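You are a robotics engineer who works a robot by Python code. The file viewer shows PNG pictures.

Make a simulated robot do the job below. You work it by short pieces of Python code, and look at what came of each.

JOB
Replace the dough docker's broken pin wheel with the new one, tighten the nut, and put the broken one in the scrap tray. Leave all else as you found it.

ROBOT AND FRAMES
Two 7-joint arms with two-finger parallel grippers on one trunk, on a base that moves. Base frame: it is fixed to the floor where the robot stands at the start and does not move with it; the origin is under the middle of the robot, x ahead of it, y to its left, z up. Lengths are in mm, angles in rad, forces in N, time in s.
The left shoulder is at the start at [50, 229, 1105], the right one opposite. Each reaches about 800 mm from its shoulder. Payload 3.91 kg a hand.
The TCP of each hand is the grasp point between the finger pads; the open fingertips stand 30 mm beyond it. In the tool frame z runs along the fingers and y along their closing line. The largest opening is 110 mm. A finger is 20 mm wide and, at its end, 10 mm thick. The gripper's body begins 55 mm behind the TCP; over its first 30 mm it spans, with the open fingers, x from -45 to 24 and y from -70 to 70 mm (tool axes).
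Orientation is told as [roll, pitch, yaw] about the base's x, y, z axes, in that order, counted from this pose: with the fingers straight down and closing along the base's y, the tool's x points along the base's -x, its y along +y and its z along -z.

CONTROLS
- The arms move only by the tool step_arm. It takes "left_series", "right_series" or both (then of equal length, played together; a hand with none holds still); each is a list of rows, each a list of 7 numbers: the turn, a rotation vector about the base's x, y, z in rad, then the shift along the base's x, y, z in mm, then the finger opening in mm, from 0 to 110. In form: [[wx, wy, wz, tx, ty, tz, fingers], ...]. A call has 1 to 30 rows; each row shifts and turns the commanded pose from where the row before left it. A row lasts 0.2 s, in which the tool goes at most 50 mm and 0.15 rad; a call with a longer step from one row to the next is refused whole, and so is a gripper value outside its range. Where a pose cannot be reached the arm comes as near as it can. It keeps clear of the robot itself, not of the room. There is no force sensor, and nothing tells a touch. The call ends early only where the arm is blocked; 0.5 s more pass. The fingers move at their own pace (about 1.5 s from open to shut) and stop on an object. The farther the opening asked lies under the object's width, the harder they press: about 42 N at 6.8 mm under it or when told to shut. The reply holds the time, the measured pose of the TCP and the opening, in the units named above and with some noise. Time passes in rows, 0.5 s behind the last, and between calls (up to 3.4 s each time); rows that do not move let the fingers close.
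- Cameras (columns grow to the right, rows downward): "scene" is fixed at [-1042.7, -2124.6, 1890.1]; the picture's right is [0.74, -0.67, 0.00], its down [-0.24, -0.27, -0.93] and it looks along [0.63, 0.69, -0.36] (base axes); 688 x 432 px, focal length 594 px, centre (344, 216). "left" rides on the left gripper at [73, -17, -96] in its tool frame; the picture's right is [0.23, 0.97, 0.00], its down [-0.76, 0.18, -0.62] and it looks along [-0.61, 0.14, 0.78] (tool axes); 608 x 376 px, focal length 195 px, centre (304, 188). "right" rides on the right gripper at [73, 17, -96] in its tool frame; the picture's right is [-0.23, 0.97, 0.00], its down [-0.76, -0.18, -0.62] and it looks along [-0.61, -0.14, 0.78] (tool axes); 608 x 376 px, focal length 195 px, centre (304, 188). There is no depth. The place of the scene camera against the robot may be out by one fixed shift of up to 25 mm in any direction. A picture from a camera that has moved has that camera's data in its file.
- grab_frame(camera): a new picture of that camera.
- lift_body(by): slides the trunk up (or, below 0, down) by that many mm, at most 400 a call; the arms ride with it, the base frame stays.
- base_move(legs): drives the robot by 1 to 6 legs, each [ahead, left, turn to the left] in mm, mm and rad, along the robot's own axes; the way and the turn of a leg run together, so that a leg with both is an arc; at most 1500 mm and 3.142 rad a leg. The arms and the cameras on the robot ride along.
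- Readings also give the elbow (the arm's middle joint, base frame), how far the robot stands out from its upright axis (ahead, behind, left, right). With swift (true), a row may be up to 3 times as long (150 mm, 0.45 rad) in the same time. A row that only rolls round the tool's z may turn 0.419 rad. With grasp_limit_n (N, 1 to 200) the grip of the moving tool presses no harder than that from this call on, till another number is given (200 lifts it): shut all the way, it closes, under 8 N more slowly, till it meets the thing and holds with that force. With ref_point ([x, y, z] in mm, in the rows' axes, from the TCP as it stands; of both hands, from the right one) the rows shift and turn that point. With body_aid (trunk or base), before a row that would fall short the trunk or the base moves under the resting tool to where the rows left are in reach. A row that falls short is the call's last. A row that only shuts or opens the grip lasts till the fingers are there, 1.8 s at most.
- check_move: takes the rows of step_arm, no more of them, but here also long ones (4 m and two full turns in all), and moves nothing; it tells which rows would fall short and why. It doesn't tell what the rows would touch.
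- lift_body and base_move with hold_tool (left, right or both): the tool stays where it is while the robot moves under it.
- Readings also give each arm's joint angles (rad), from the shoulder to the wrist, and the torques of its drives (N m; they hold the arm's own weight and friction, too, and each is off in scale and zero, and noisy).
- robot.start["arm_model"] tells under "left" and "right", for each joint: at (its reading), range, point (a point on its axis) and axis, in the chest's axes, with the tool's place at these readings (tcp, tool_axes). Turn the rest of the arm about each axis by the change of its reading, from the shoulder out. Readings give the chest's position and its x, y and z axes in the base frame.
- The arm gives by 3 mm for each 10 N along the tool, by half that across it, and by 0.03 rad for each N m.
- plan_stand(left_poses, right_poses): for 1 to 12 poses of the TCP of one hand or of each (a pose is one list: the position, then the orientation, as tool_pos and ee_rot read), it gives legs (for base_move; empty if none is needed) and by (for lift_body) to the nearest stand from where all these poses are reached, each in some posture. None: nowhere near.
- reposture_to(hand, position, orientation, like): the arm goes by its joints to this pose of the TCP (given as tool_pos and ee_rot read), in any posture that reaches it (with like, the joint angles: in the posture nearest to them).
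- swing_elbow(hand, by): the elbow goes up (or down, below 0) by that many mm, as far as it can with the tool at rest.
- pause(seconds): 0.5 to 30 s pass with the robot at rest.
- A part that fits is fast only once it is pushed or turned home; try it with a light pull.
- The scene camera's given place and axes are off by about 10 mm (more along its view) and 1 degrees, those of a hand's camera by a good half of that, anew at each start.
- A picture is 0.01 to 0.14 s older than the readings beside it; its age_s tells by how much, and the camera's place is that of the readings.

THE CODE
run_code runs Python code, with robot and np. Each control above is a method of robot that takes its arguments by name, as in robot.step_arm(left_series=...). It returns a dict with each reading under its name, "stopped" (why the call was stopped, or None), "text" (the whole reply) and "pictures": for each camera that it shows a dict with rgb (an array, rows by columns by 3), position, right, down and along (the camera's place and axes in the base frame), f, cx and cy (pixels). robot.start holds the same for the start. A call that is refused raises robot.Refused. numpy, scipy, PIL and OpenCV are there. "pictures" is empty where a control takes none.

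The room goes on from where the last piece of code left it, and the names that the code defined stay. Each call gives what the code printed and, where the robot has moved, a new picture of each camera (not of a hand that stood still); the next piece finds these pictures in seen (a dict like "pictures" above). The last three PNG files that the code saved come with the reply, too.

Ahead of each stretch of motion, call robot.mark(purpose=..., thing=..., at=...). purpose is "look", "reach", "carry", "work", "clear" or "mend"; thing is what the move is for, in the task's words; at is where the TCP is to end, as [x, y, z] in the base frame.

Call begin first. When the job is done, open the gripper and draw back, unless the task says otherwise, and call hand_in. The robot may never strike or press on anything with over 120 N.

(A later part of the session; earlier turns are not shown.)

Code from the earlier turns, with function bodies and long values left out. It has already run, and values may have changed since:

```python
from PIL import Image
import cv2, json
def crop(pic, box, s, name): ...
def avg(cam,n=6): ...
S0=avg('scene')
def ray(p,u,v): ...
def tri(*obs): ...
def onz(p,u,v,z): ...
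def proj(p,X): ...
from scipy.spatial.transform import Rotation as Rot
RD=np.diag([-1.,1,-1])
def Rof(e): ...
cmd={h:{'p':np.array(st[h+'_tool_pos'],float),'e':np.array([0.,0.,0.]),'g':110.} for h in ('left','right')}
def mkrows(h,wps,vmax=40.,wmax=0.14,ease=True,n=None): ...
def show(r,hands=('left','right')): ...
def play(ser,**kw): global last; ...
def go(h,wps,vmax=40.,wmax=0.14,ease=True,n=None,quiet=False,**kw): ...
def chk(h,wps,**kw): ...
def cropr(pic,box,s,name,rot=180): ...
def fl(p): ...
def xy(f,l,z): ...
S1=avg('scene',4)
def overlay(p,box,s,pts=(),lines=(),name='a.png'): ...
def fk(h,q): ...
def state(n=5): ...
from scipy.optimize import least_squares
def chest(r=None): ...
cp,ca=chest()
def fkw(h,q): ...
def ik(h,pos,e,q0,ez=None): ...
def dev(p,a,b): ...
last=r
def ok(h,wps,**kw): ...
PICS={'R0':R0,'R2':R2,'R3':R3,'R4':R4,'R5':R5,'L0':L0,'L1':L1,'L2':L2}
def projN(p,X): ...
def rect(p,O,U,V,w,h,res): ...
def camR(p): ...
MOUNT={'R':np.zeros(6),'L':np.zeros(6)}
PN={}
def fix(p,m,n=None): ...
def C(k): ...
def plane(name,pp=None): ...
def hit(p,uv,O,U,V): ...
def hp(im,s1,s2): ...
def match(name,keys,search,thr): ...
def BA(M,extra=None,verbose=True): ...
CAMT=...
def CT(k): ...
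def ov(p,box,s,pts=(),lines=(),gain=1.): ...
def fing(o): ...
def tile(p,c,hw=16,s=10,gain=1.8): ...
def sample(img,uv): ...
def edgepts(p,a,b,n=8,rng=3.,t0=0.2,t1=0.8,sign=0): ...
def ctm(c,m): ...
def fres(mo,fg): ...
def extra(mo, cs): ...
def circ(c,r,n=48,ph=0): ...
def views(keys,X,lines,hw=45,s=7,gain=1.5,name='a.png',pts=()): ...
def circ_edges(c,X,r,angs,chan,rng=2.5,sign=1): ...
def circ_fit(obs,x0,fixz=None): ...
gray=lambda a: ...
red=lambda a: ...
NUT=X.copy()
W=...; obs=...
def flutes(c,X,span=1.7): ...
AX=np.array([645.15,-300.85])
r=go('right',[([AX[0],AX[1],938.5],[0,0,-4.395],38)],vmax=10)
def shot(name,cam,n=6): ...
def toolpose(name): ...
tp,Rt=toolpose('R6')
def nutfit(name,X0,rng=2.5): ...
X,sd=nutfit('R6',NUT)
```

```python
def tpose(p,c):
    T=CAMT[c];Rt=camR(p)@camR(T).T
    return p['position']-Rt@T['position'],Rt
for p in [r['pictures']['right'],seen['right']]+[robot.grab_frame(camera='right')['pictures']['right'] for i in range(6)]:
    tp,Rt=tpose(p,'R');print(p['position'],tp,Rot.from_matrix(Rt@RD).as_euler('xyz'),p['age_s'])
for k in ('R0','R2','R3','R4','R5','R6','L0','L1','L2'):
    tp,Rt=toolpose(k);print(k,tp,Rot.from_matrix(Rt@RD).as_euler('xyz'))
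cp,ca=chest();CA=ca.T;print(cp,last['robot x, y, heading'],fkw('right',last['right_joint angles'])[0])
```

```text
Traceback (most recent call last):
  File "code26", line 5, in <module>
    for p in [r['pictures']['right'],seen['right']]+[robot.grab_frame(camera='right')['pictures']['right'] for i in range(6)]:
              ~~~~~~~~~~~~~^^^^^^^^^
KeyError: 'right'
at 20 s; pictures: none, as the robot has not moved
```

```python
print(seen.keys())
for p in [seen[k] for k in seen if k=='right']+[robot.grab_frame(camera='right')['pictures']['right'] for i in range(6)]:
    tp,Rt=tpose(p,'R');print(p['position'],tp,Rot.from_matrix(Rt@RD).as_euler('xyz'),p['age_s'])
for k in ('R0','R2','R3','R4','R5','R6','L0','L1','L2'):
    tp,Rt=toolpose(k);print(k,tp,Rot.from_matrix(Rt@RD).as_euler('xyz'))
cp,ca=chest();CA=ca.T;print(cp,last['robot x, y, heading'],fkw('right',last['right_joint angles'])[0])
```

```text
dict_keys(['scene', 'right', 'left'])
[ 653.5 -374.2 1034.1] [ 647.1652 -299.7646  937.5714] [0.0002 0.0031 1.8877] 0.029
[ 653.5 -374.2 1034.1] [ 647.1652 -299.7646  937.5714] [0.0002 0.0031 1.8877] 0.029
[ 653.5 -374.2 1034.1] [ 647.1652 -299.7646  937.5714] [0.0002 0.0031 1.8877] 0.029
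[ 653.5 -374.2 1034.1] [ 647.1652 -299.7646  937.5714] [0.0002 0.0031 1.8877] 0.029
[ 653.5 -374.2 1034.1] [ 647.1652 -299.7646  937.5714] [0.0002 0.0031 1.8877] 0.029
[ 653.5 -374.2 1034.1] [ 647.1652 -299.7646  937.5714] [0.0002 0.0031 1.8877] 0.029
[ 653.5 -374.2 1034.1] [ 647.1652 -299.7646  937.5714] [0.0002 0.0031 1.8877] 0.029
R0 [ 340.6591 -338.931  1035.9567] [ 0.0014  0.0003 -0.0008]
R2 [ 564.5413 -636.852  1035.6765] [ 0.001   0.0001 -0.2308]
R3 [ 627.0119 -389.2597 1019.0283] [ 0.0018  0.0061 -1.3989]
R4 [ 647.5053 -300.9635  999.1227] [ 0.0026  0.0005 -2.9018]
R5 [ 647.8725 -301.7626  963.9375] [0.0018 0.0018 1.7366]
R6 [ 647.1652 -299.7646  937.5714] [0.0002 0.0031 1.8877]
L0 [ 472.6086   47.0791 1030.9674] [-0.0007  0.0003 -0.0021]
L1 [ 478.0015  249.6238 1069.6295] [ 0.0001 -0.4     0.002 ]
L2 [ 833.9395  -95.5314 1070.2961] [ 0.0009 -0.4005 -0.2307]
[ 311.4 -228.5 1105.1] [308.8, -228.2, -0.231] [ 646.5955 -301.3513  938.8255]
at 20 s; pictures: none, as the robot has not moved
```

```python
def grip(h,g,**kw):
    r=play({h:[[0,0,0,0,0,0,float(g)]]},**kw);cmd[h]['g']=float(g);show(r,(h,));return r
robot.mark(purpose='work',thing="dough docker's nut (unscrew)",at=[645.2,-300.9,940])
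r=grip('right',0)
c=shot('R7','right')
def twist(h,dyaw,dz,step=0.40,g=None,**kw):
    n=int(np.ceil(abs(dyaw)/step+1)); w=np.ones(n)
    if n>=3: w[0]=w[-1]=0.5
    w/=w.sum(); g=cmd[h]['g'] if g is None else g
    rows=[[0,0,float(dyaw*x),0,0,float(dz*x),float(g)] for x in w]
    r=play({h:rows},**kw);cmd[h]['e'][2]+=dyaw;cmd[h]['p'][2]+=dz;cmd[h]['g']=g;show(r,(h,));return r
print(robot.check_move(right_series=[[0,0,0.4,0,0,0.15,0]]*13)['text'])
r=twist('right',np.pi/2,0.5,step=0.25)
c=shot('R8','right')
ims=[ov(C(k),(250,70,380,210),5,gain=1.6) for k in ('R7','R8')]
Image.fromarray(np.hstack(ims)).save('a.png')
```

```text
t 20.6 stopped None
right [645.0, -301.1, 938.8] [0.001, 0.0, 1.886] open 25.9 cmd [ 645.2 -300.8  938.5] [ 0.     0.    -4.395] 0.0
   q [2.1, 0.178, -2.0, 1.944, -1.155, 1.117, 2.576] tau [11.56, 2.23, 5.42, -2.22, 0.14, 0.06, -0.07] elbow [559.3, -561.1, 1255.9]
every row is in reach
t 22.6 stopped None
right [645.3, -301.4, 939.6] [-0.007, 0.001, -2.822] open 25.9 cmd [ 645.2 -300.8  939. ] [ 0.     0.    -2.824] 0.0
   q [1.946, 0.239, -1.848, 1.946, -1.285, 1.272, 1.061] tau [11.64, 1.42, 6.12, -2.08, 0.06, 0.34, -0.14] elbow [570.9, -581.2, 1211.0]
at 23 s; pictures: scene, right, a.png
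```

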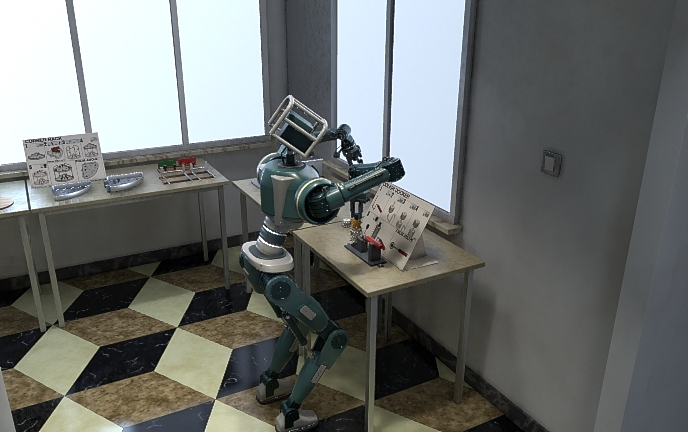

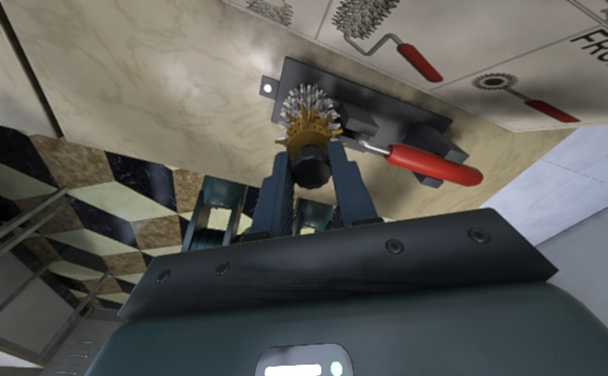

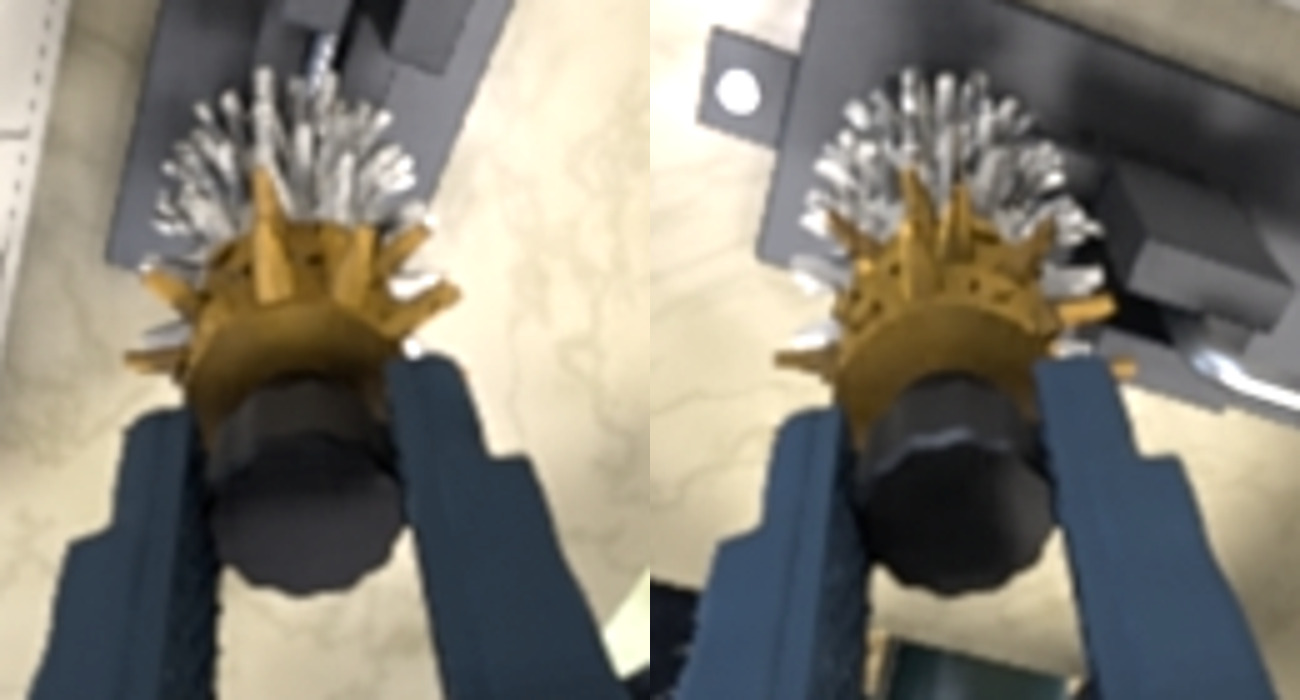

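```python
r=twist('right',5.236-np.pi/2,2.0,step=0.36)
c=shot('R9','right')
print(r['text'])
ims=[ov(C(k),(250,70,380,210),5,gain=1.6) for k in ('R7','R9')]
Image.fromarray(np.hstack(ims)).save('a.png')
def toolfit(name,X0,angs,chan,sign,rng=2.5,fixr=None):
    c=CT(name);X=np.array(X0,float)
    for it in range(3):
        uv=circ_edges(c,X[:3],X[3],angs,chan,rng=rng,sign=sign)
        X,sd=circ_fit([(c,uv)],X,fixz=X0[2]);X[2]=X0[2]
    return X,sd
for k in ('R7','R8','R9'):
    print(k,toolpose(k)[0],'nut',toolfit(k,[0,0,10,13.1],np.pi+np.linspace(-0.9,0.9,60),red,1))
```

```text
t 25.3 stopped None
right [644.4, -301.8, 941.4] [0.008, -0.002, 0.843] open 25.9 cmd [ 645.2 -300.8  941. ] [0.    0.    0.841] 0.0
   q [1.726, 0.278, -1.635, 1.944, -1.435, 1.492, -2.559] tau [12.56, 1.13, 7.39, -0.96, 0.09, 0.19, -0.11] elbow [584.0, -594.6, 1149.9]
time: 25.3
left_tool_pos: [833.0, -95.8, 1070.4]
left_ee_rot: [0.001, -0.4, -0.23]
left_opening: 110.1
left_joint angles: [1.81, 0.99, -1.401, 1.925, -1.642, 1.637, -2.213]
left_joint torques: [11.86, -0.74, 4.73, -1.16, -0.44, -0.15, 0.04]
left_elbow: [643.1, 181.1, 1151.5]
right_tool_pos: [644.4, -301.8, 941.4]
right_ee_rot: [0.008, -0.002, 0.843]
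right_opening: 25.9
right_joint angles: [1.726, 0.278, -1.635, 1.944, -1.435, 1.492, -2.559]
right_joint torques: [12.56, 1.13, 7.39, -0.96, 0.09, 0.19, -0.11]
right_elbow: [584.0, -594.6, 1149.9]
right joints allow a turn about the tool's z of: [6.283, -0.349]
trunk travel left (down, up): [-325.0, 178.0]
robot x, y, heading: [308.8, -228.2, -0.231]
stands out: [499.0, 295.0, 543.0, 345.0]
chest position: [309.3, -228.3, 1105.0]
chest axes: [[0.9731, -0.2302, -0.0001], [0.2302, 0.9731, 0.0001], [0.0001, -0.0001, 1.0]]
R7 [ 647.1636 -299.8655  937.6708] nut (array([ 0.2044,  0.2063, 10.    , 13.2992]), np.float64(0.2643424131617448))
R8 [ 645.8299 -300.4428  939.0116] nut (array([ 0.3407,  0.228 , 10.    , 13.3601]), np.float64(0.2695068580521537))
R9 [ 646.9363 -301.2485  940.2049] nut (array([ 0.3661,  0.0963, 10.    , 13.5035]), np.float64(0.2463362505906509))
at 25 s; pictures: scene, right, a.png
```

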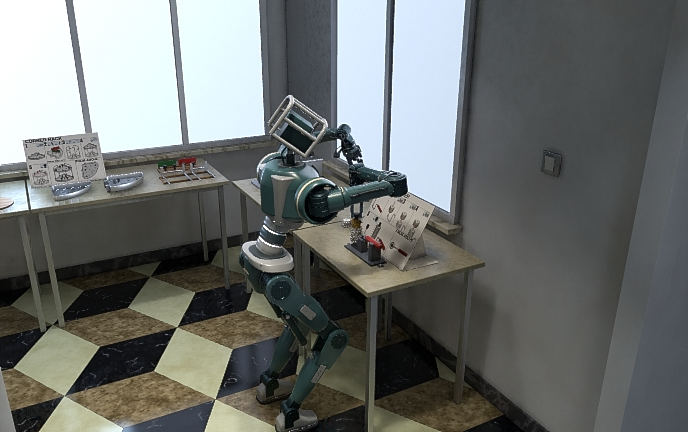

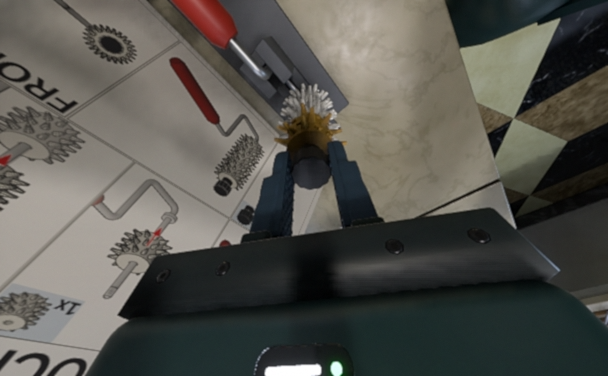

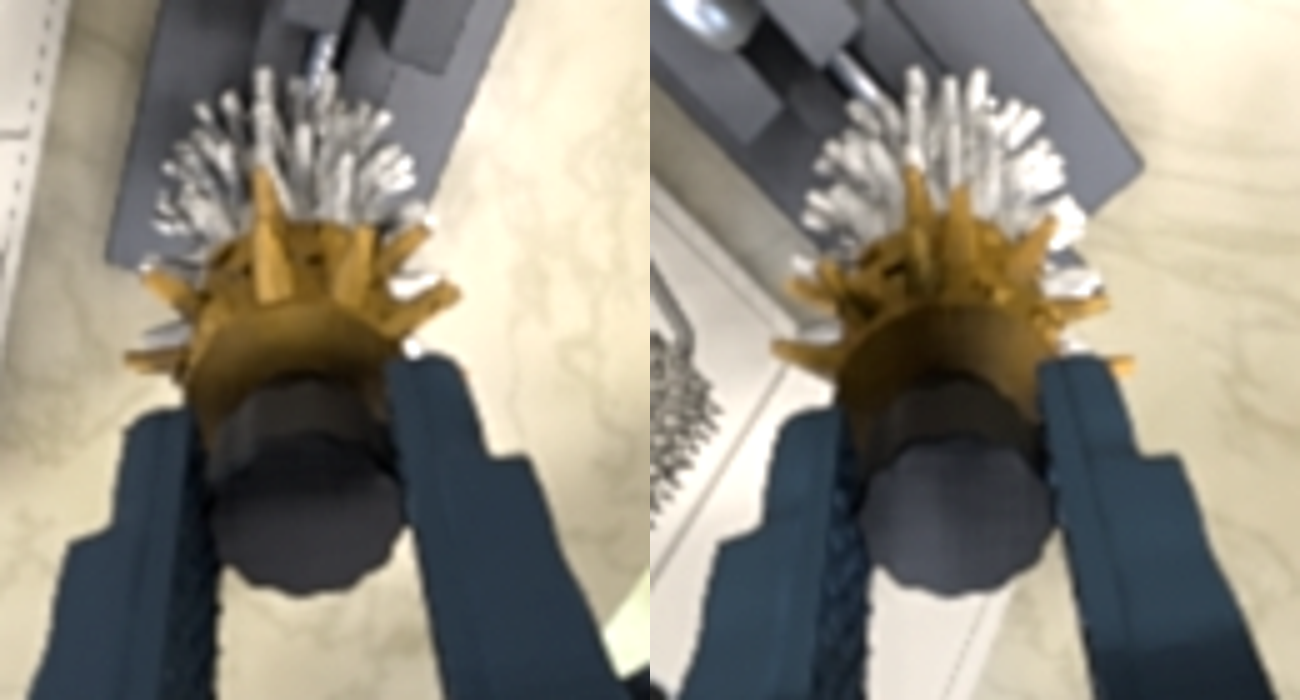

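```python
def radial(name,z,angs,r0,r1,chan):
    c=CT(name);img=chan(c['rgb'].astype(float));s=np.arange(r0,r1,0.1)
    out=[]
    for a in angs:
        P_=np.c_[s*np.cos(a),s*np.sin(a),np.full(len(s),z)]
        out.append(sample(img,projN(c,P_)[0]))
    return s,np.array(out)
import matplotlib
```

```text
Traceback (most recent call last):
  File "code30", line 9, in <module>
    import matplotlib
ModuleNotFoundError: No module named 'matplotlib'
at 25 s; pictures: none, as the robot has not moved
```

```python
ims=[ov(CT(k),(275,100,345,195),6,gain=2.0,lines=[circ([0,0,34.5],18.3),circ([0.2,0.2,10],13.3)]) for k in ('R7','R8','R9')]
Image.fromarray(np.hstack(ims)).save('a.png')
S2=avg('scene',12)
ims=[ov(p,(338,205,398,272),10) for p in (S0,S2)]
Image.fromarray(np.hstack(ims)).save('b.png')
```

```text
at 25 s; pictures: a.png, b.png
```

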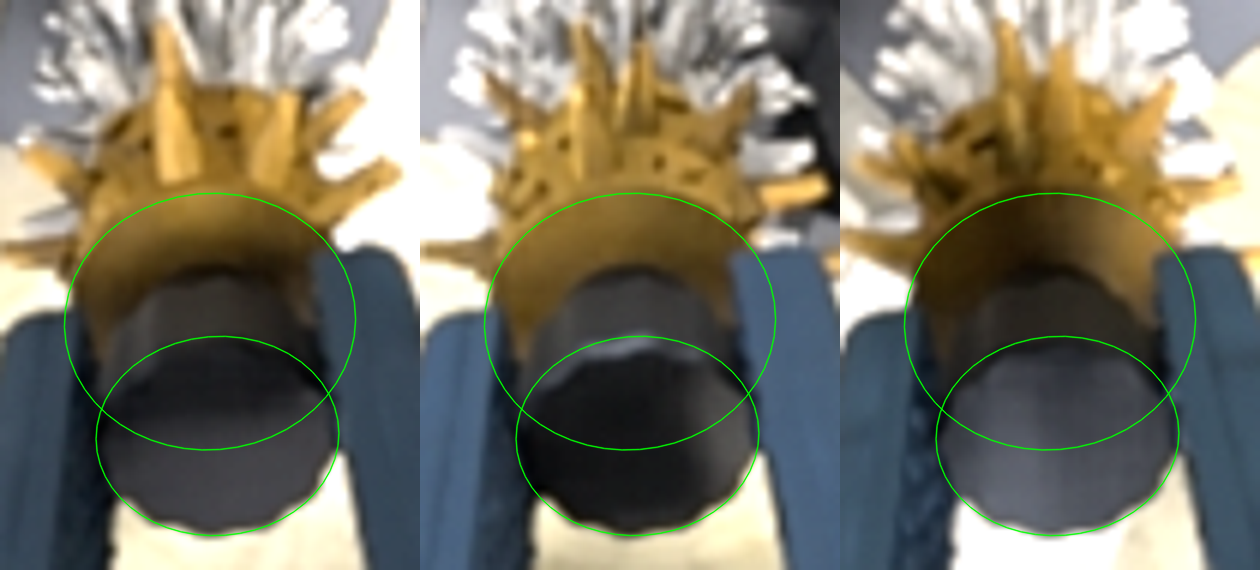

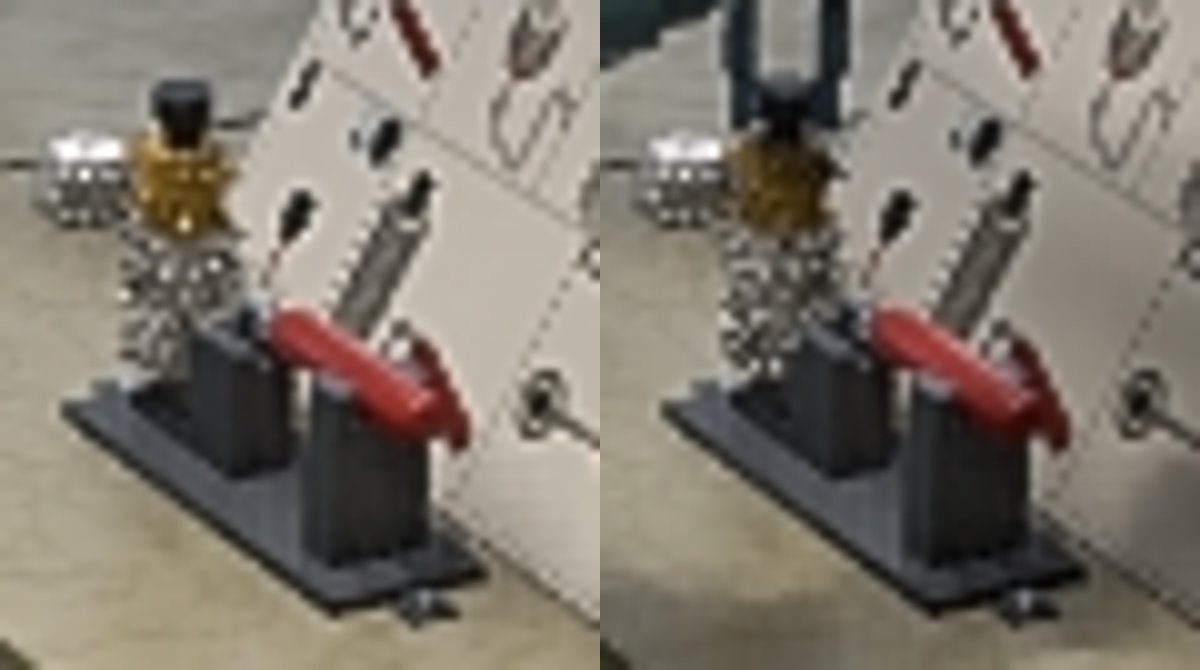

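```python
def chroma(p,kind):
    a=p['rgb'].astype(np.float32);s=a.sum(2)+20
    return (a[...,0]-a[...,1])/s if kind=='r' else (a[...,0]-a[...,2])/s
def shift(a,b,box):
    from scipy.ndimage import map_coordinates,gaussian_filter
    a=gaussian_filter(a,0.6);b=gaussian_filter(b,0.6)
    Y,X_=np.mgrid[box[1]:box[3],box[0]:box[2]];A_=a[Y,X_].ravel()
    def res(d):
        B_=map_coordinates(b,[Y+d[1],X_+d[0]],order=3).ravel();return A_-(d[2]*B_+d[3])
    return least_squares(res,[0.01,0.01,1,0]).x[:2]
def dockshift(Sa,Sb):
    print('handle left',shift(chroma(Sa,'r'),chroma(Sb,'r'),(363,233,372,246)),'handle right',shift(chroma(Sa,'r'),chroma(Sb,'r'),(372,243,381,252)),
      'wheel bottom',shift(chroma(Sa,'y'),chroma(Sb,'y'),(352,225,361,232)),'card red',shift(chroma(Sa,'r'),chroma(Sb,'r'),(394,246,410,259)))
dockshift(S0,S1);dockshift(S0,S2)
print('px per mm up',proj(S0,[645,-300,901])-proj(S0,[645,-300,900]))
```

```text
handle left [0.015  0.0044] handle right [0.0074 0.002 ] wheel bottom [0.0128 0.0012] card red [0.0121 0.0063]
handle left [ 0.1236 -0.0177] handle right [0.0135 0.0596] wheel bottom [ 0.0477 -0.1048] card red [0.0105 0.0048]
px per mm up [ 0.0009 -0.2061]
at 25 s; pictures: none, as the robot has not moved
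```

```python
p=cmd['right']['p'].copy();e=cmd['right']['e'].copy()
r=go('right',[(p+[0,0,3],e,0)],n=2)
c=shot('R10','right');S3=avg('scene',12)
dockshift(S0,S3)
ims=[ov(CT(k),(255,40,365,195),5,gain=1.6) for k in ('R9','R10')]
Image.fromarray(np.hstack(ims)).save('a.png')
def pshift(a,b,box): return shift(gray(PICS[a]['rgb'].astype(np.float32)),gray(PICS[b]['rgb'].astype(np.float32)),box).round(2)
print('yellow',pshift('R9','R10',(290,105,330,135)),'white',pshift('R9','R10',(290,85,330,103)),'nut',pshift('R9','R10',(295,175,328,194)),'handle',pshift('R9','R10',(205,20,245,50)),'card',pshift('R9','R10',(85,25,135,65)))
```

```text
t 25.8 stopped None
right [645.5, -300.6, 943.7] [0.005, -0.005, 0.84] open 25.9 cmd [ 645.2 -300.8  944. ] [0.    0.    0.841] 0.0
   q [1.73, 0.279, -1.63, 1.944, -1.431, 1.492, -2.557] tau [13.5, 1.39, 7.46, -0.69, 0.07, 0.26, -0.05] elbow [584.0, -596.2, 1152.5]
handle left [ 0.145  -0.2825] handle right [-0.0342 -0.0162] wheel bottom [-0.122  -0.8671] card red [0.0167 0.0028]
yellow [-0.   -0.01] white [0.01 0.01] nut [0.01 0.01] handle [ 0.11 -0.03] card [ 0.7  -0.38]
at 26 s; pictures: scene, a.png
```

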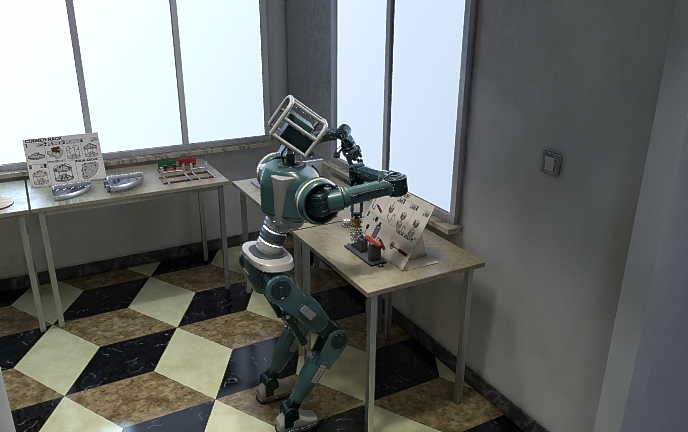

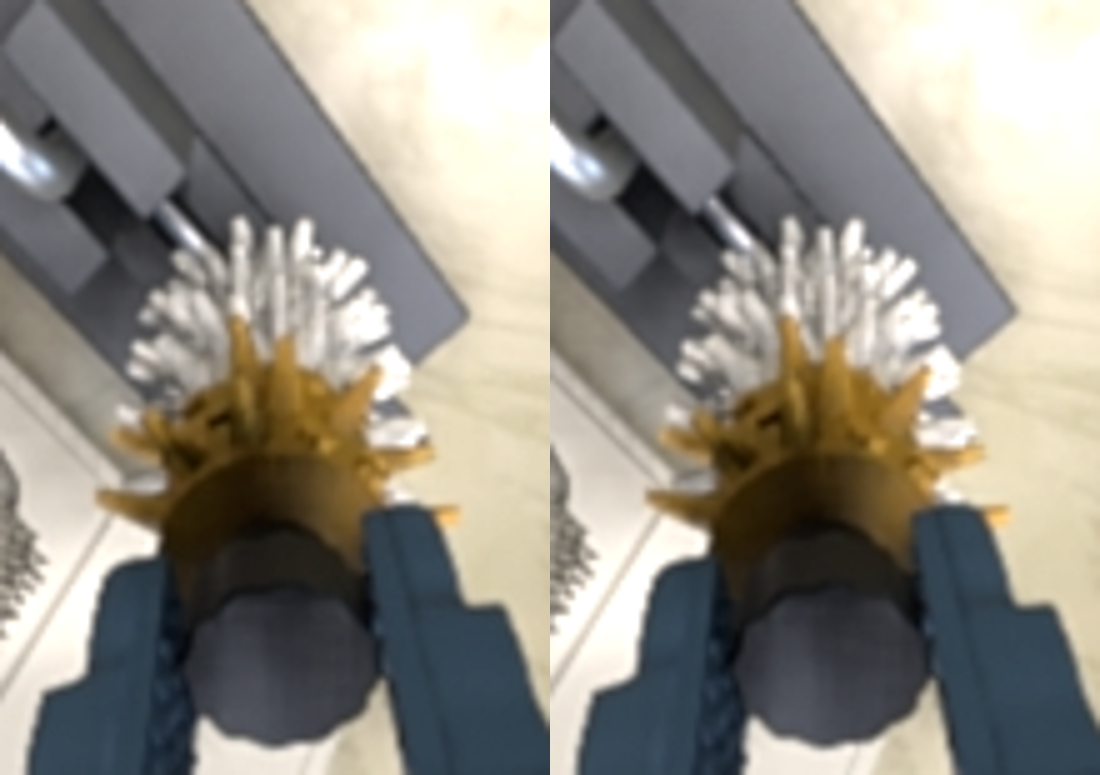

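```python
p=cmd['right']['p'].copy()
rows=[[0,0,0,0,0,-2.0,0],[0,0,0,0,0,-1.8,0],[0,0,0,0,0,0,36]]
n=14;w=np.ones(n);w[0]=w[-1]=0.55;w/=w.sum()
rows+=[[0,0,float(-5.236*x),0,0,0,36] for x in w]
r=play({'right':rows});cmd['right']['p'][2]-=3.8;cmd['right']['e'][2]-=5.236;cmd['right']['g']=36.;show(r,('right',))
c=shot('R11','right');S4=avg('scene',12)
dockshift(S0,S4)
print('yellow',pshift('R6','R11',(290,105,330,135)),'white',pshift('R6','R11',(290,85,330,103)),'nut',pshift('R6','R11',(295,175,328,194)),'card',pshift('R6','R11',(150,50,240,100)),'stand',pshift('R6','R11',(290,10,350,70)))
ims=[ov(CT(k),(255,70,365,200),5,gain=1.6) for k in ('R6','R11')]
Image.fromarray(np.hstack(ims)).save('a.png')
for k in ('R6','R11'):
    print(k,toolpose(k)[0],'nut',toolfit(k,[0,0,10,13.1],np.pi+np.linspace(-1.3,1.3,60),red,1))
```

```text
t 29.9 stopped None
right [645.8, -301.3, 940.3] [-0.001, -0.003, 1.884] open 35.9 cmd [ 645.2 -300.8  940.2] [ 0.     0.    -4.395] 36.0
   q [2.093, 0.188, -1.983, 1.944, -1.162, 1.133, 2.583] tau [11.95, 1.56, 5.2, -2.0, 0.17, 0.09, -0.1] elbow [560.4, -567.3, 1249.5]
handle left [-0.0104 -0.0459] handle right [-0.0335  0.0837] wheel bottom [-0.0019  0.0019] card red [-0.0319 -0.0492]
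yellow [-0.5  -0.23] white [-0.02 -0.19] nut [-1.34 -0.69] card [ 1.7  -1.26] stand [-0.28 -0.33]
R6 [ 647.1652 -299.7646  937.5714] nut (array([-0.061 ,  0.5885, 10.    , 13.239 ]), np.float64(0.23945584125514874))
R11 [ 646.8262 -299.935   939.6225] nut (array([ 0.9465, -0.6742, 10.    , 13.0102]), np.float64(0.25478142052639235))
at 30 s; pictures: scene, right, a.png
```

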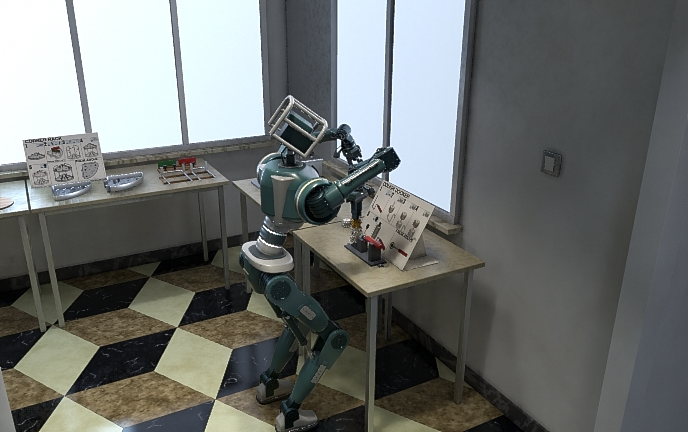

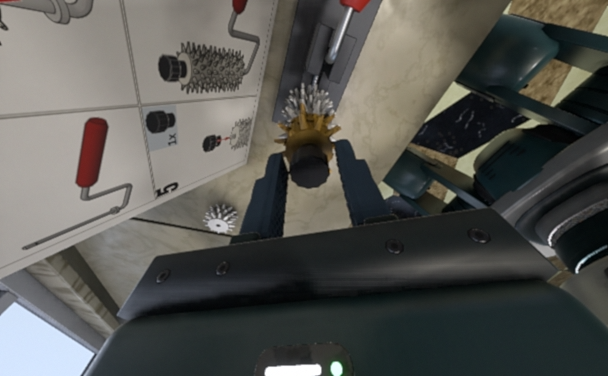

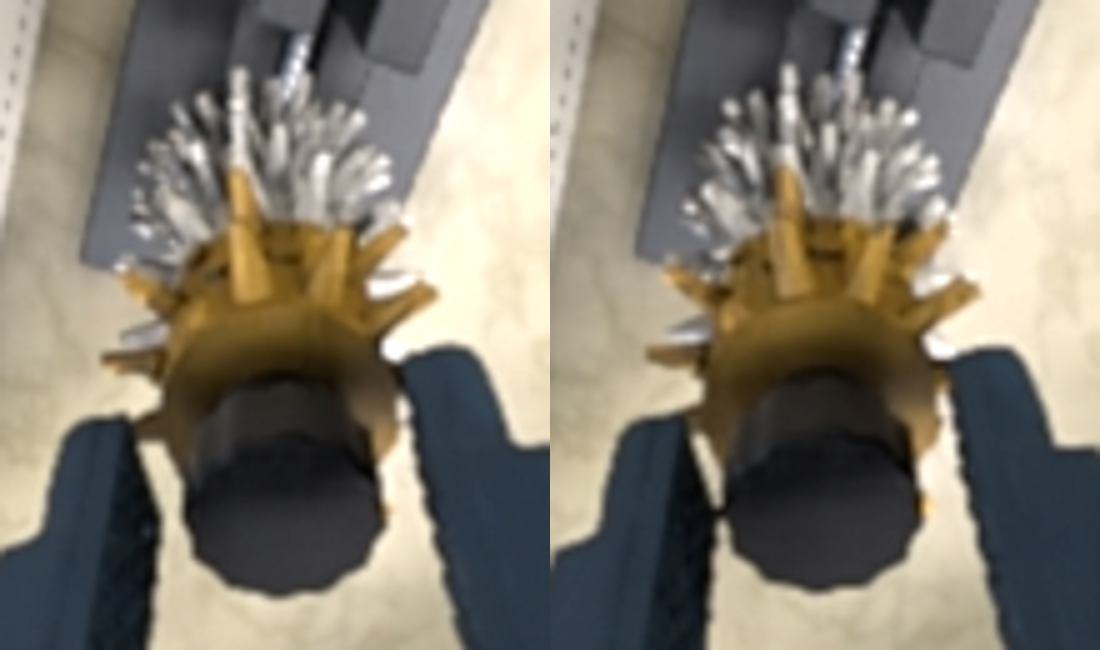

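```python
REF=['R2','R3','R4','R5','L0','L1','L2','R0']
def planeims(k,name):
    O,U,V=plane(name);w,h,res,hw=(450,320,1.0,16) if name=='card' else (810,490,1.0,22)
    im=rect(C(k),O,U,V,w,h,res);G=hp(im,1.3,5);im=im.astype(int)
    if name=='card':
        bad=(im.sum(2)==0)|((im[...,2]>im[...,0]+6)&(im.sum(2)<260))
        dark=cv2.erode((im.sum(2)<170).astype(np.uint8),np.ones((25,25)));bad|=cv2.dilate(dark,np.ones((31,31)))>0
        bad=cv2.morphologyEx(bad.astype(np.uint8),cv2.MORPH_OPEN,np.ones((5,5)))>0
        bad[:,:12]=1;bad[305:]=1
    else:
        bad=~((im[...,0]>im[...,2]+10)&(im[...,0]<im[...,1]+25)&(im[...,0]>85)&(im[...,2]>0.55*im[...,0]))
        bad[:255,275:]=1;bad[468:]=1
    return G,cv2.erode((~bad).astype(np.uint8),np.ones((2*hw+5,2*hw+5)),borderValue=0)>0,hw
RC={}
def localize(k,refs=None,search=7,verbose=True):
    PN[k]=np.zeros(6)
    for it in range(2):
        XS,UV=[],[]
        for name,thr in (('card',0.8),('table',0.6)):
            O,U,V=plane(name);Gb,okb,hw=planeims(k,name)
            Gb=cv2.copyMakeBorder(Gb,search,search,search,search,cv2.BORDER_CONSTANT,value=0)
            for a in (refs or REF):
                if (a,name) not in RC: RC[a,name]=planeims(a,name)
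                Ga,oka,_=RC[a,name];both=oka&okb
                if both.sum()<20: continue
                pts=cv2.goodFeaturesToTrack(Ga,40,0.03,14,mask=both.astype(np.uint8),blockSize=15)
                if pts is None: continue
                for x,y in pts[:,0].astype(int):
                    T=Ga[y-hw:y+hw+1,x-hw:x+hw+1];S=Gb[y-hw:y+hw+1+2*search,x-hw:x+hw+1+2*search]
                    m=cv2.matchTemplate(S,T,cv2.TM_CCOEFF_NORMED);j,i=np.unravel_index(m.argmax(),m.shape)
                    if m.max()<thr or min(i,j)==0 or max(i,j)==2*search: continue
                    dx=(m[j,i+1]-m[j,i-1])/(2*(2*m[j,i]-m[j,i+1]-m[j,i-1]));dy=(m[j+1,i]-m[j-1,i])/(2*(2*m[j,i]-m[j+1,i]-m[j-1,i]))
                    XS.append(O+x*U+y*V);UV.append(projN(C(k),(O+(x+i-search+dx)*U+(y+j-search+dy)*V)[None])[0][0])
        XS=np.array(XS);UV=np.array(UV)
        if len(XS)<4: print('few matches');return
        def res(n):
            e=(projN(fix(PICS[k],MOUNT[k[0]],n),XS)[0]-UV).ravel()/0.25
            return np.r_[np.sign(e)*np.sqrt(2*np.log1p(e*e/2)),n/np.r_[[0.003]*3,[1.5]*3]]
        s=least_squares(res,PN[k],x_scale=np.r_[[0.003]*3,[1]*3]);PN[k]=s.x
    c=C(k);Tt=CT(k);Rt=camR(c)@camR(Tt).T;tp=c['position']-Rt@Tt['position']
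    if verbose: print(k,len(XS),'med px',np.median(np.abs(s.fun[:-6])*.25).round(2),'sd',np.sqrt(np.diag(np.linalg.inv(s.jac.T@s.jac)))[3:].round(2),'tcp',tp.round(2),Rot.from_matrix(Rt@RD).as_euler('xyz'))
    return tp,Rt
LOC={}
for k in ('R6','R7','R8','R9','R10','R11'):
    LOC[k]=localize(k)
for k in ('R6','R11'): print(k,nutfit(k,NUT))
```

```text
R6 129 med px 0.06 sd [0.17 0.11 0.07] tcp [ 645.86 -300.64  937.84] [0.0031 0.0028 1.8879]
R7 122 med px 0.07 sd [0.17 0.14 0.07] tcp [ 645.83 -300.62  937.93] [0.0031 0.003  1.888 ]
R8 158 med px 0.08 sd [0.22 0.12 0.09] tcp [ 645.53 -301.12  938.68] [-0.0031  0.0021 -2.8238]
R9 189 med px 0.06 sd [0.24 0.1  0.09] tcp [ 646.52 -300.88  940.01] [ 0.0071 -0.0008  0.8432]
R10 191 med px 0.06 sd [0.24 0.1  0.09] tcp [ 646.66 -300.79  942.15] [ 0.0092 -0.0031  0.8422]
R11 131 med px 0.06 sd [0.17 0.11 0.07] tcp [ 646.32 -300.15  939.75] [-0.0012 -0.      1.8864]
R6 (array([ 645.2512, -300.8586,  927.9948,   13.1499]), np.float64(0.2398120102514517))
R11 (array([ 647.1499, -299.6021,  927.9948,   13.2291]), np.float64(0.26582305167404735))
at 30 s; pictures: none, as the robot has not moved
```

```python
r=grip('right',0)
c=shot('R12','right')
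r=twist('right',5.236,1.6,step=0.40)
c=shot('R13','right')
p=cmd['right']['p'].copy();e=cmd['right']['e'].copy()
r=go('right',[(p+[0,0,2.5],e,0)],n=2)
c=shot('R14','right')
def cmp2(a,b):
    print(a,b,'yellow',pshift(a,b,(290,105,330,135)),'white',pshift(a,b,(290,85,330,103)),'nut',pshift(a,b,(295,175,328,194)),'handle',pshift(a,b,(205,20,245,50)),'card',pshift(a,b,(85,25,135,65)))
cmp2('R9','R13');cmp2('R13','R14')
for k in ('R13','R14'): LOC[k]=localize(k)
ims=[ov(CT(k),(265,70,355,200),5,gain=1.6) for k in ('R9','R13','R14')]
Image.fromarray(np.hstack(ims)).save('a.png')
```

```text
t 30.4 stopped None
right [645.7, -301.2, 940.3] [-0.001, -0.002, 1.889] open 25.8 cmd [ 645.2 -300.8  940.2] [ 0.     0.    -4.395] 0.0
   q [2.091, 0.188, -1.981, 1.944, -1.164, 1.133, 2.578] tau [11.81, 2.24, 5.47, -2.3, 0.16, 0.09, -0.03] elbow [560.4, -567.3, 1249.5]
t 33.8 stopped None
right [644.6, -302.0, 942.8] [0.002, 0.002, 0.843] open 25.8 cmd [ 645.2 -300.8  941.8] [0.    0.    0.841] 0.0
   q [1.714, 0.276, -1.621, 1.944, -1.445, 1.511, -2.555] tau [12.48, 1.17, 7.23, -1.12, 0.12, 0.11, -0.05] elbow [579.9, -597.8, 1148.3]
t 34.7 stopped None
right [645.5, -300.2, 944.0] [0.005, -0.002, 0.839] open 25.8 cmd [ 645.2 -300.8  944.3] [0.    0.    0.841] 0.0
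   q [1.737, 0.276, -1.63, 1.941, -1.424, 1.497, -2.557] tau [13.44, 0.78, 7.43, -1.15, 0.08, 0.3, -0.04] elbow [582.4, -598.3, 1154.6]
R9 R13 yellow [ 0.05 -0.  ] white [ 0.24 -0.07] nut [ 0.02 -0.36] handle [ 1.35 -0.29] card [3.77 0.6 ]
R13 R14 yellow [0.01 0.01] white [0.01 0.02] nut [0.   0.01] handle [0.02 0.04] card [-1.   -1.17]
R13 193 med px 0.07 sd [0.24 0.1  0.09] tcp [ 646.39 -301.63  941.04] [0.002  0.0028 0.8445]
R14 191 med px 0.06 sd [0.24 0.1  0.09] tcp [ 647.06 -300.52  943.24] [ 0.0062 -0.0001  0.841 ]
at 35 s; pictures: scene, right, a.png
```

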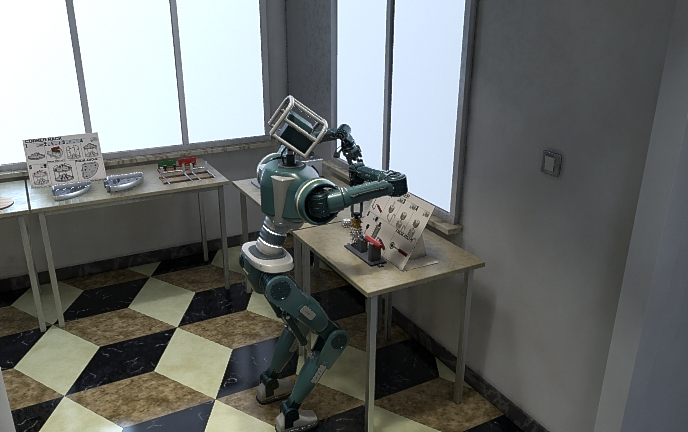

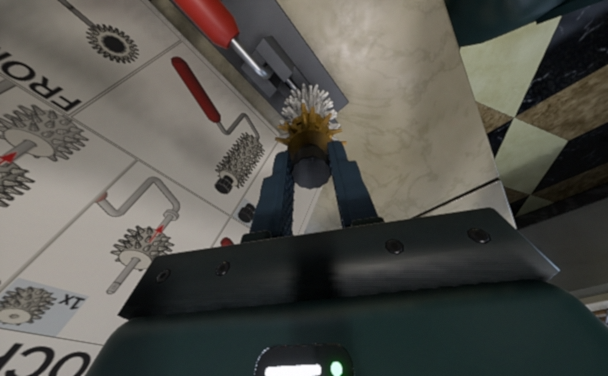

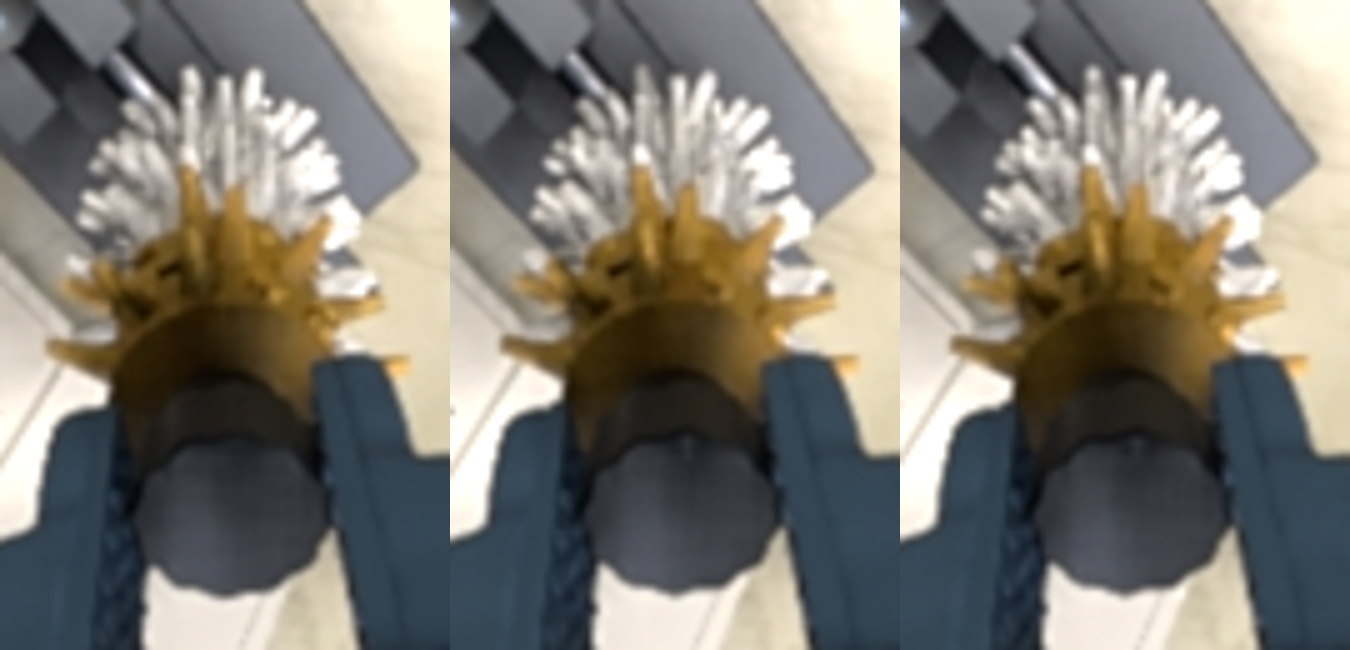

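```python
def rewind(dz,dyaw,g=36):
    rows=[[0,0,0,0,0,dz/2,0],[0,0,0,0,0,dz/2,0],[0,0,0,0,0,0,g]] if abs(dz)>0.05 else [[0,0,0,0,0,0,g]]
    n=int(np.ceil(abs(dyaw)/0.41+0.9));w=np.ones(n);w[0]=w[-1]=0.55;w/=w.sum()
    rows+=[[0,0,float(dyaw*x),0,0,0,g] for x in w]
    r=play({'right':rows});cmd['right']['p'][2]+=dz;cmd['right']['e'][2]+=dyaw;cmd['right']['g']=float(g);show(r,('right',));return r
r=rewind(-4.0,-5.236)
c=shot('R15','right');LOC['R15']=localize('R15');print(nutfit('R15',NUT))
S5=avg('scene',12);dockshift(S0,S5)
r=grip('right',0)
c=shot('R16','right')
r=twist('right',5.498,0.6,step=0.41)
c=shot('R17','right')
for k in ('R16','R17'): LOC[k]=localize(k)
print('R6-R15 yellow',pshift('R6','R15',(290,105,330,135)),'white',pshift('R6','R15',(290,85,330,103)),'nut',pshift('R6','R15',(295,175,328,194)))
ims=[ov(CT(k),(265,70,355,200),5,gain=1.6) for k in ('R7','R16','R17')]
Image.fromarray(np.hstack(ims)).save('a.png')
```

```text
t 38.9 stopped None
right [645.2, -302.0, 940.5] [-0.005, -0.001, 1.884] open 36.0 cmd [ 645.2 -300.8  940.3] [ 0.     0.    -4.395] 36.0
   q [2.084, 0.19, -1.983, 1.951, -1.18, 1.129, 2.594] tau [11.44, 1.95, 5.83, -2.42, 0.11, 0.16, -0.12] elbow [560.1, -563.8, 1250.6]
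R15 132 med px 0.07 sd [0.17 0.12 0.07] tcp [ 645.34 -300.81  939.49] [-0.0044  0.002   1.885 ]
(array([ 646.7357, -298.393 ,  927.9948,   13.3111]), np.float64(0.25664552245921046))
handle left [-0.03   -0.0536] handle right [-0.0534  0.0432] wheel bottom [-0.0265 -0.0311] card red [-0.0318 -0.0698]
t 39.4 stopped None
right [645.4, -301.7, 940.8] [-0.005, -0.001, 1.886] open 26.1 cmd [ 645.2 -300.8  940.3] [ 0.     0.    -4.395] 0.0
   q [2.084, 0.19, -1.981, 1.951, -1.18, 1.131, 2.594] tau [11.4, 2.72, 5.29, -2.11, 0.1, 0.23, -0.12] elbow [560.1, -563.8, 1250.6]
t 43.1 stopped None
right [645.3, -300.9, 941.6] [0.001, 0.003, 1.106] open 26.1 cmd [ 645.2 -300.8  940.9] [0.    0.    1.103] 0.0
   q [1.71, 0.274, -1.616, 1.943, -1.447, 1.517, -2.817] tau [11.88, 1.0, 5.64, -1.24, -0.27, -0.11, -0.04] elbow [583.6, -592.6, 1148.6]
R16 125 med px 0.07 sd [0.18 0.13 0.07] tcp [ 645.56 -300.41  939.79] [-0.0046  0.002   1.8857]
R17 164 med px 0.07 sd [0.21 0.11 0.09] tcp [ 646.24 -300.65  940.73] [0.0006 0.0048 1.1089]
R6-R15 yellow [-1.24  0.12] white [-0.54  0.12] nut [-0.92  0.51]
at 43 s; pictures: scene, right, a.png
```

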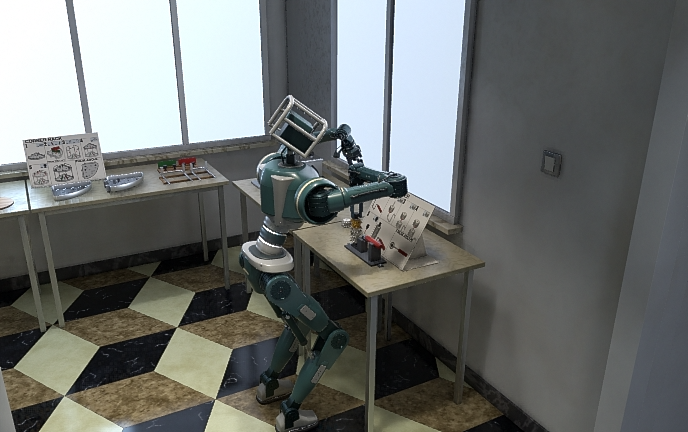

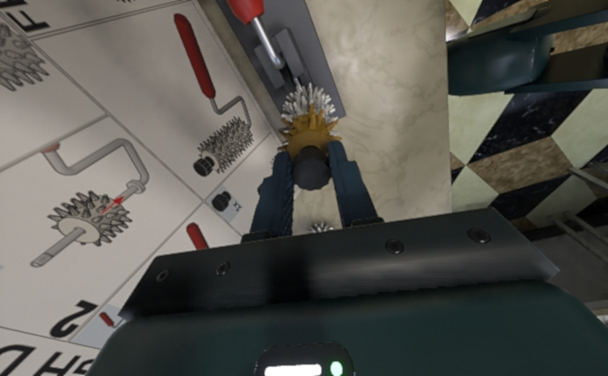

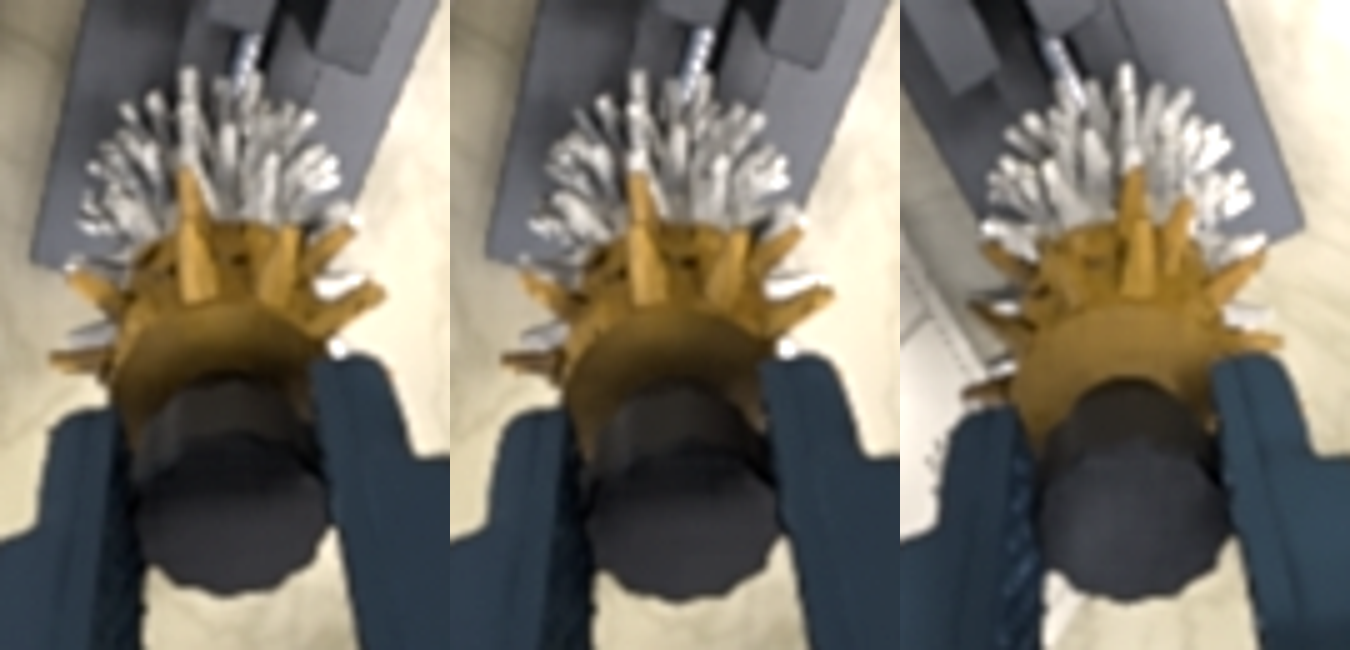

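```python
def pull(a,b,dz=3.0):
    p=cmd['right']['p'].copy();e=cmd['right']['e'].copy()
    r=go('right',[(p+[0,0,dz],e,0)],n=2)
    shot(b,'right')
    y=pshift(a,b,(290,105,330,135));w_=pshift(a,b,(290,85,330,103))
    print('yellow',y,'white',w_,'nut',pshift(a,b,(295,175,328,194)))
    LOC[b]=localize(b);return y
pull('R17','R18')
ims=[ov(CT(k),(265,70,355,200),5,gain=1.6) for k in ('R17','R18')]
Image.fromarray(np.hstack(ims)).save('a.png')
```

```text
t 44.0 stopped None
right [644.8, -300.3, 941.9] [0.002, -0.003, 1.105] open 26.1 cmd [ 645.2 -300.8  943.9] [0.    0.    1.103] 0.0
   q [1.712, 0.276, -1.614, 1.944, -1.445, 1.513, -2.815] tau [13.74, 1.64, 7.64, -1.01, -0.14, 0.1, -0.03] elbow [583.6, -592.6, 1148.6]
yellow [0.01 0.01] white [0.   0.02] nut [0.01 0.01]
R18 162 med px 0.07 sd [0.21 0.11 0.09] tcp [ 646.41 -300.09  941.63] [ 0.0029 -0.0019  1.1055]
at 44 s; pictures: scene, a.png
```

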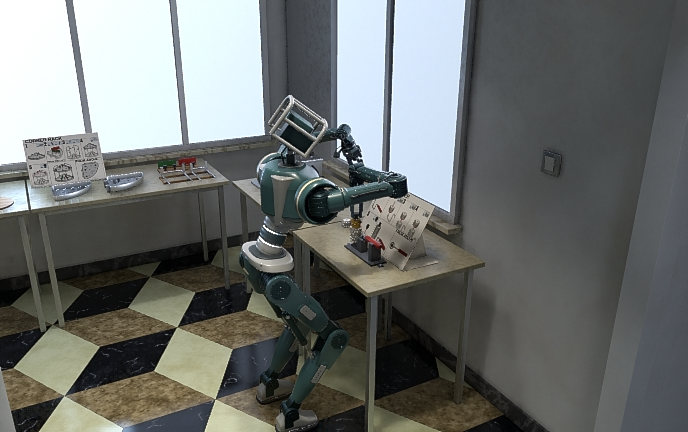

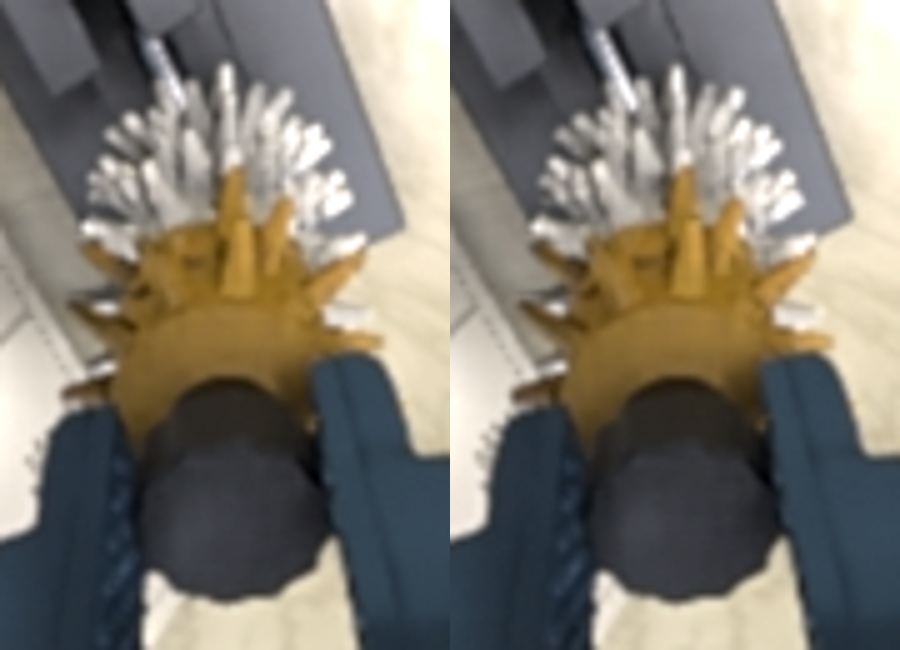

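```python
NP=[19];TURN=[15.97];PULLED=[3.0]
def nm():
    NP[0]+=1;return 'R%d'%NP[0]
def rewind(dz,dyaw,g=36,dxy=(0,0)):
    rows=[[0,0,0,0,0,dz/2,0],[0,0,0,0,0,dz/2,0],[0,0,0,0,0,0,g]] if abs(dz)>0.05 else [[0,0,0,0,0,0,g]]
    n=int(np.ceil(abs(dyaw)/0.41+0.9));w=np.ones(n);w[0]=w[-1]=0.55;w/=w.sum()
    rows+=[[0,0,float(dyaw*x),float(dxy[0]*x),float(dxy[1]*x),0,g] for x in w]
    r=play({'right':rows});cmd['right']['p']+=[dxy[0],dxy[1],dz];cmd['right']['e'][2]+=dyaw;cmd['right']['g']=float(g);show(r,('right',));return r
def cycle(dxy=(0,0),extra_dz=0):
    r=rewind(-PULLED[0]+extra_dz,-5.76,dxy=dxy)
    if r['stopped'] or 'out of reach' in r['text']: print(r['text']);return 'stop'
    k=nm();shot(k,'right');X,sd=toolfit(k,[0,0,10,13.1],np.pi+np.linspace(-1.2,1.2,60),red,1);print(k,'nut in tool',X,sd)
    if np.hypot(X[0],X[1])>2.6: return 'off centre'
    r=grip('right',0)
    if not 25<r['right_opening']<27.6: return 'grip'
    r=twist('right',5.76,0.92,step=0.41);TURN[0]+=5.76
    if r['stopped'] or 'out of reach' in r['text']: print(r['text']);return 'stop'
    a=nm();shot(a,'right');LOC[a]=localize(a);b=nm();y=pull(a,b,3.0);PULLED[0]=3.0
    print('turns',TURN[0]/2/np.pi)
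    ims=[ov(CT(q),(265,70,355,200),5,gain=1.6) for q in (k,a,b)];Image.fromarray(np.hstack(ims)).save('a.png')
    return 'free' if np.abs(y).max()>0.15 else 'held'
s=cycle((0.4,0.4),0.3);print(s)
```

```text
t 48.2 stopped None
right [645.1, -300.6, 940.6] [-0.002, 0.001, 1.623] open 36.0 cmd [ 645.6 -300.5  941.2] [ 0.     0.    -4.657] 36.0
   q [2.103, 0.18, -1.993, 1.946, -1.155, 1.121, 2.843] tau [11.63, 2.17, 5.42, -2.08, 0.16, 0.1, -0.08] elbow [562.8, -562.9, 1253.2]
R20 nut in tool [-1.7412 -1.379  10.     12.9876] 0.24766882809338767
t 48.8 stopped None
right [645.1, -300.6, 940.6] [-0.002, 0.001, 1.625] open 26.1 cmd [ 645.6 -300.5  941.2] [ 0.     0.    -4.657] 0.0
   q [2.103, 0.18, -1.993, 1.946, -1.155, 1.122, 2.843] tau [11.72, 2.41, 5.56, -2.41, 0.08, 0.12, -0.13] elbow [562.8, -562.9, 1253.2]
t 52.6 stopped None
right [645.3, -300.9, 941.4] [0.004, 0.001, 1.1] open 26.1 cmd [ 645.6 -300.5  942.1] [0.    0.    1.103] 0.0
   q [1.707, 0.276, -1.616, 1.941, -1.447, 1.515, -2.815] tau [12.82, 1.08, 6.71, -0.64, -0.05, -0.18, -0.06] elbow [585.3, -596.4, 1145.4]
R21 164 med px 0.06 sd [0.21 0.11 0.08] tcp [ 646.66 -300.86  940.78] [0.0068 0.0035 1.1019]
t 53.3 stopped None
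right [645.3, -302.3, 943.4] [0.005, -0.002, 1.099] open 26.1 cmd [ 645.6 -300.5  945.1] [0.    0.    1.103] 0.0
   q [1.71, 0.279, -1.611, 1.944, -1.443, 1.515, -2.813] tau [13.79, 0.59, 7.49, -0.85, -0.21, 0.27, -0.02] elbow [582.7, -595.4, 1145.8]
yellow [-0.    0.01] white [0.01 0.01] nut [0.01 0.01]
R22 165 med px 0.07 sd [0.21 0.11 0.09] tcp [ 646.4  -300.75  943.14] [ 0.0064 -0.0026  1.1011]
turns 3.458436913386886
held
at 53 s; pictures: scene, a.png
```

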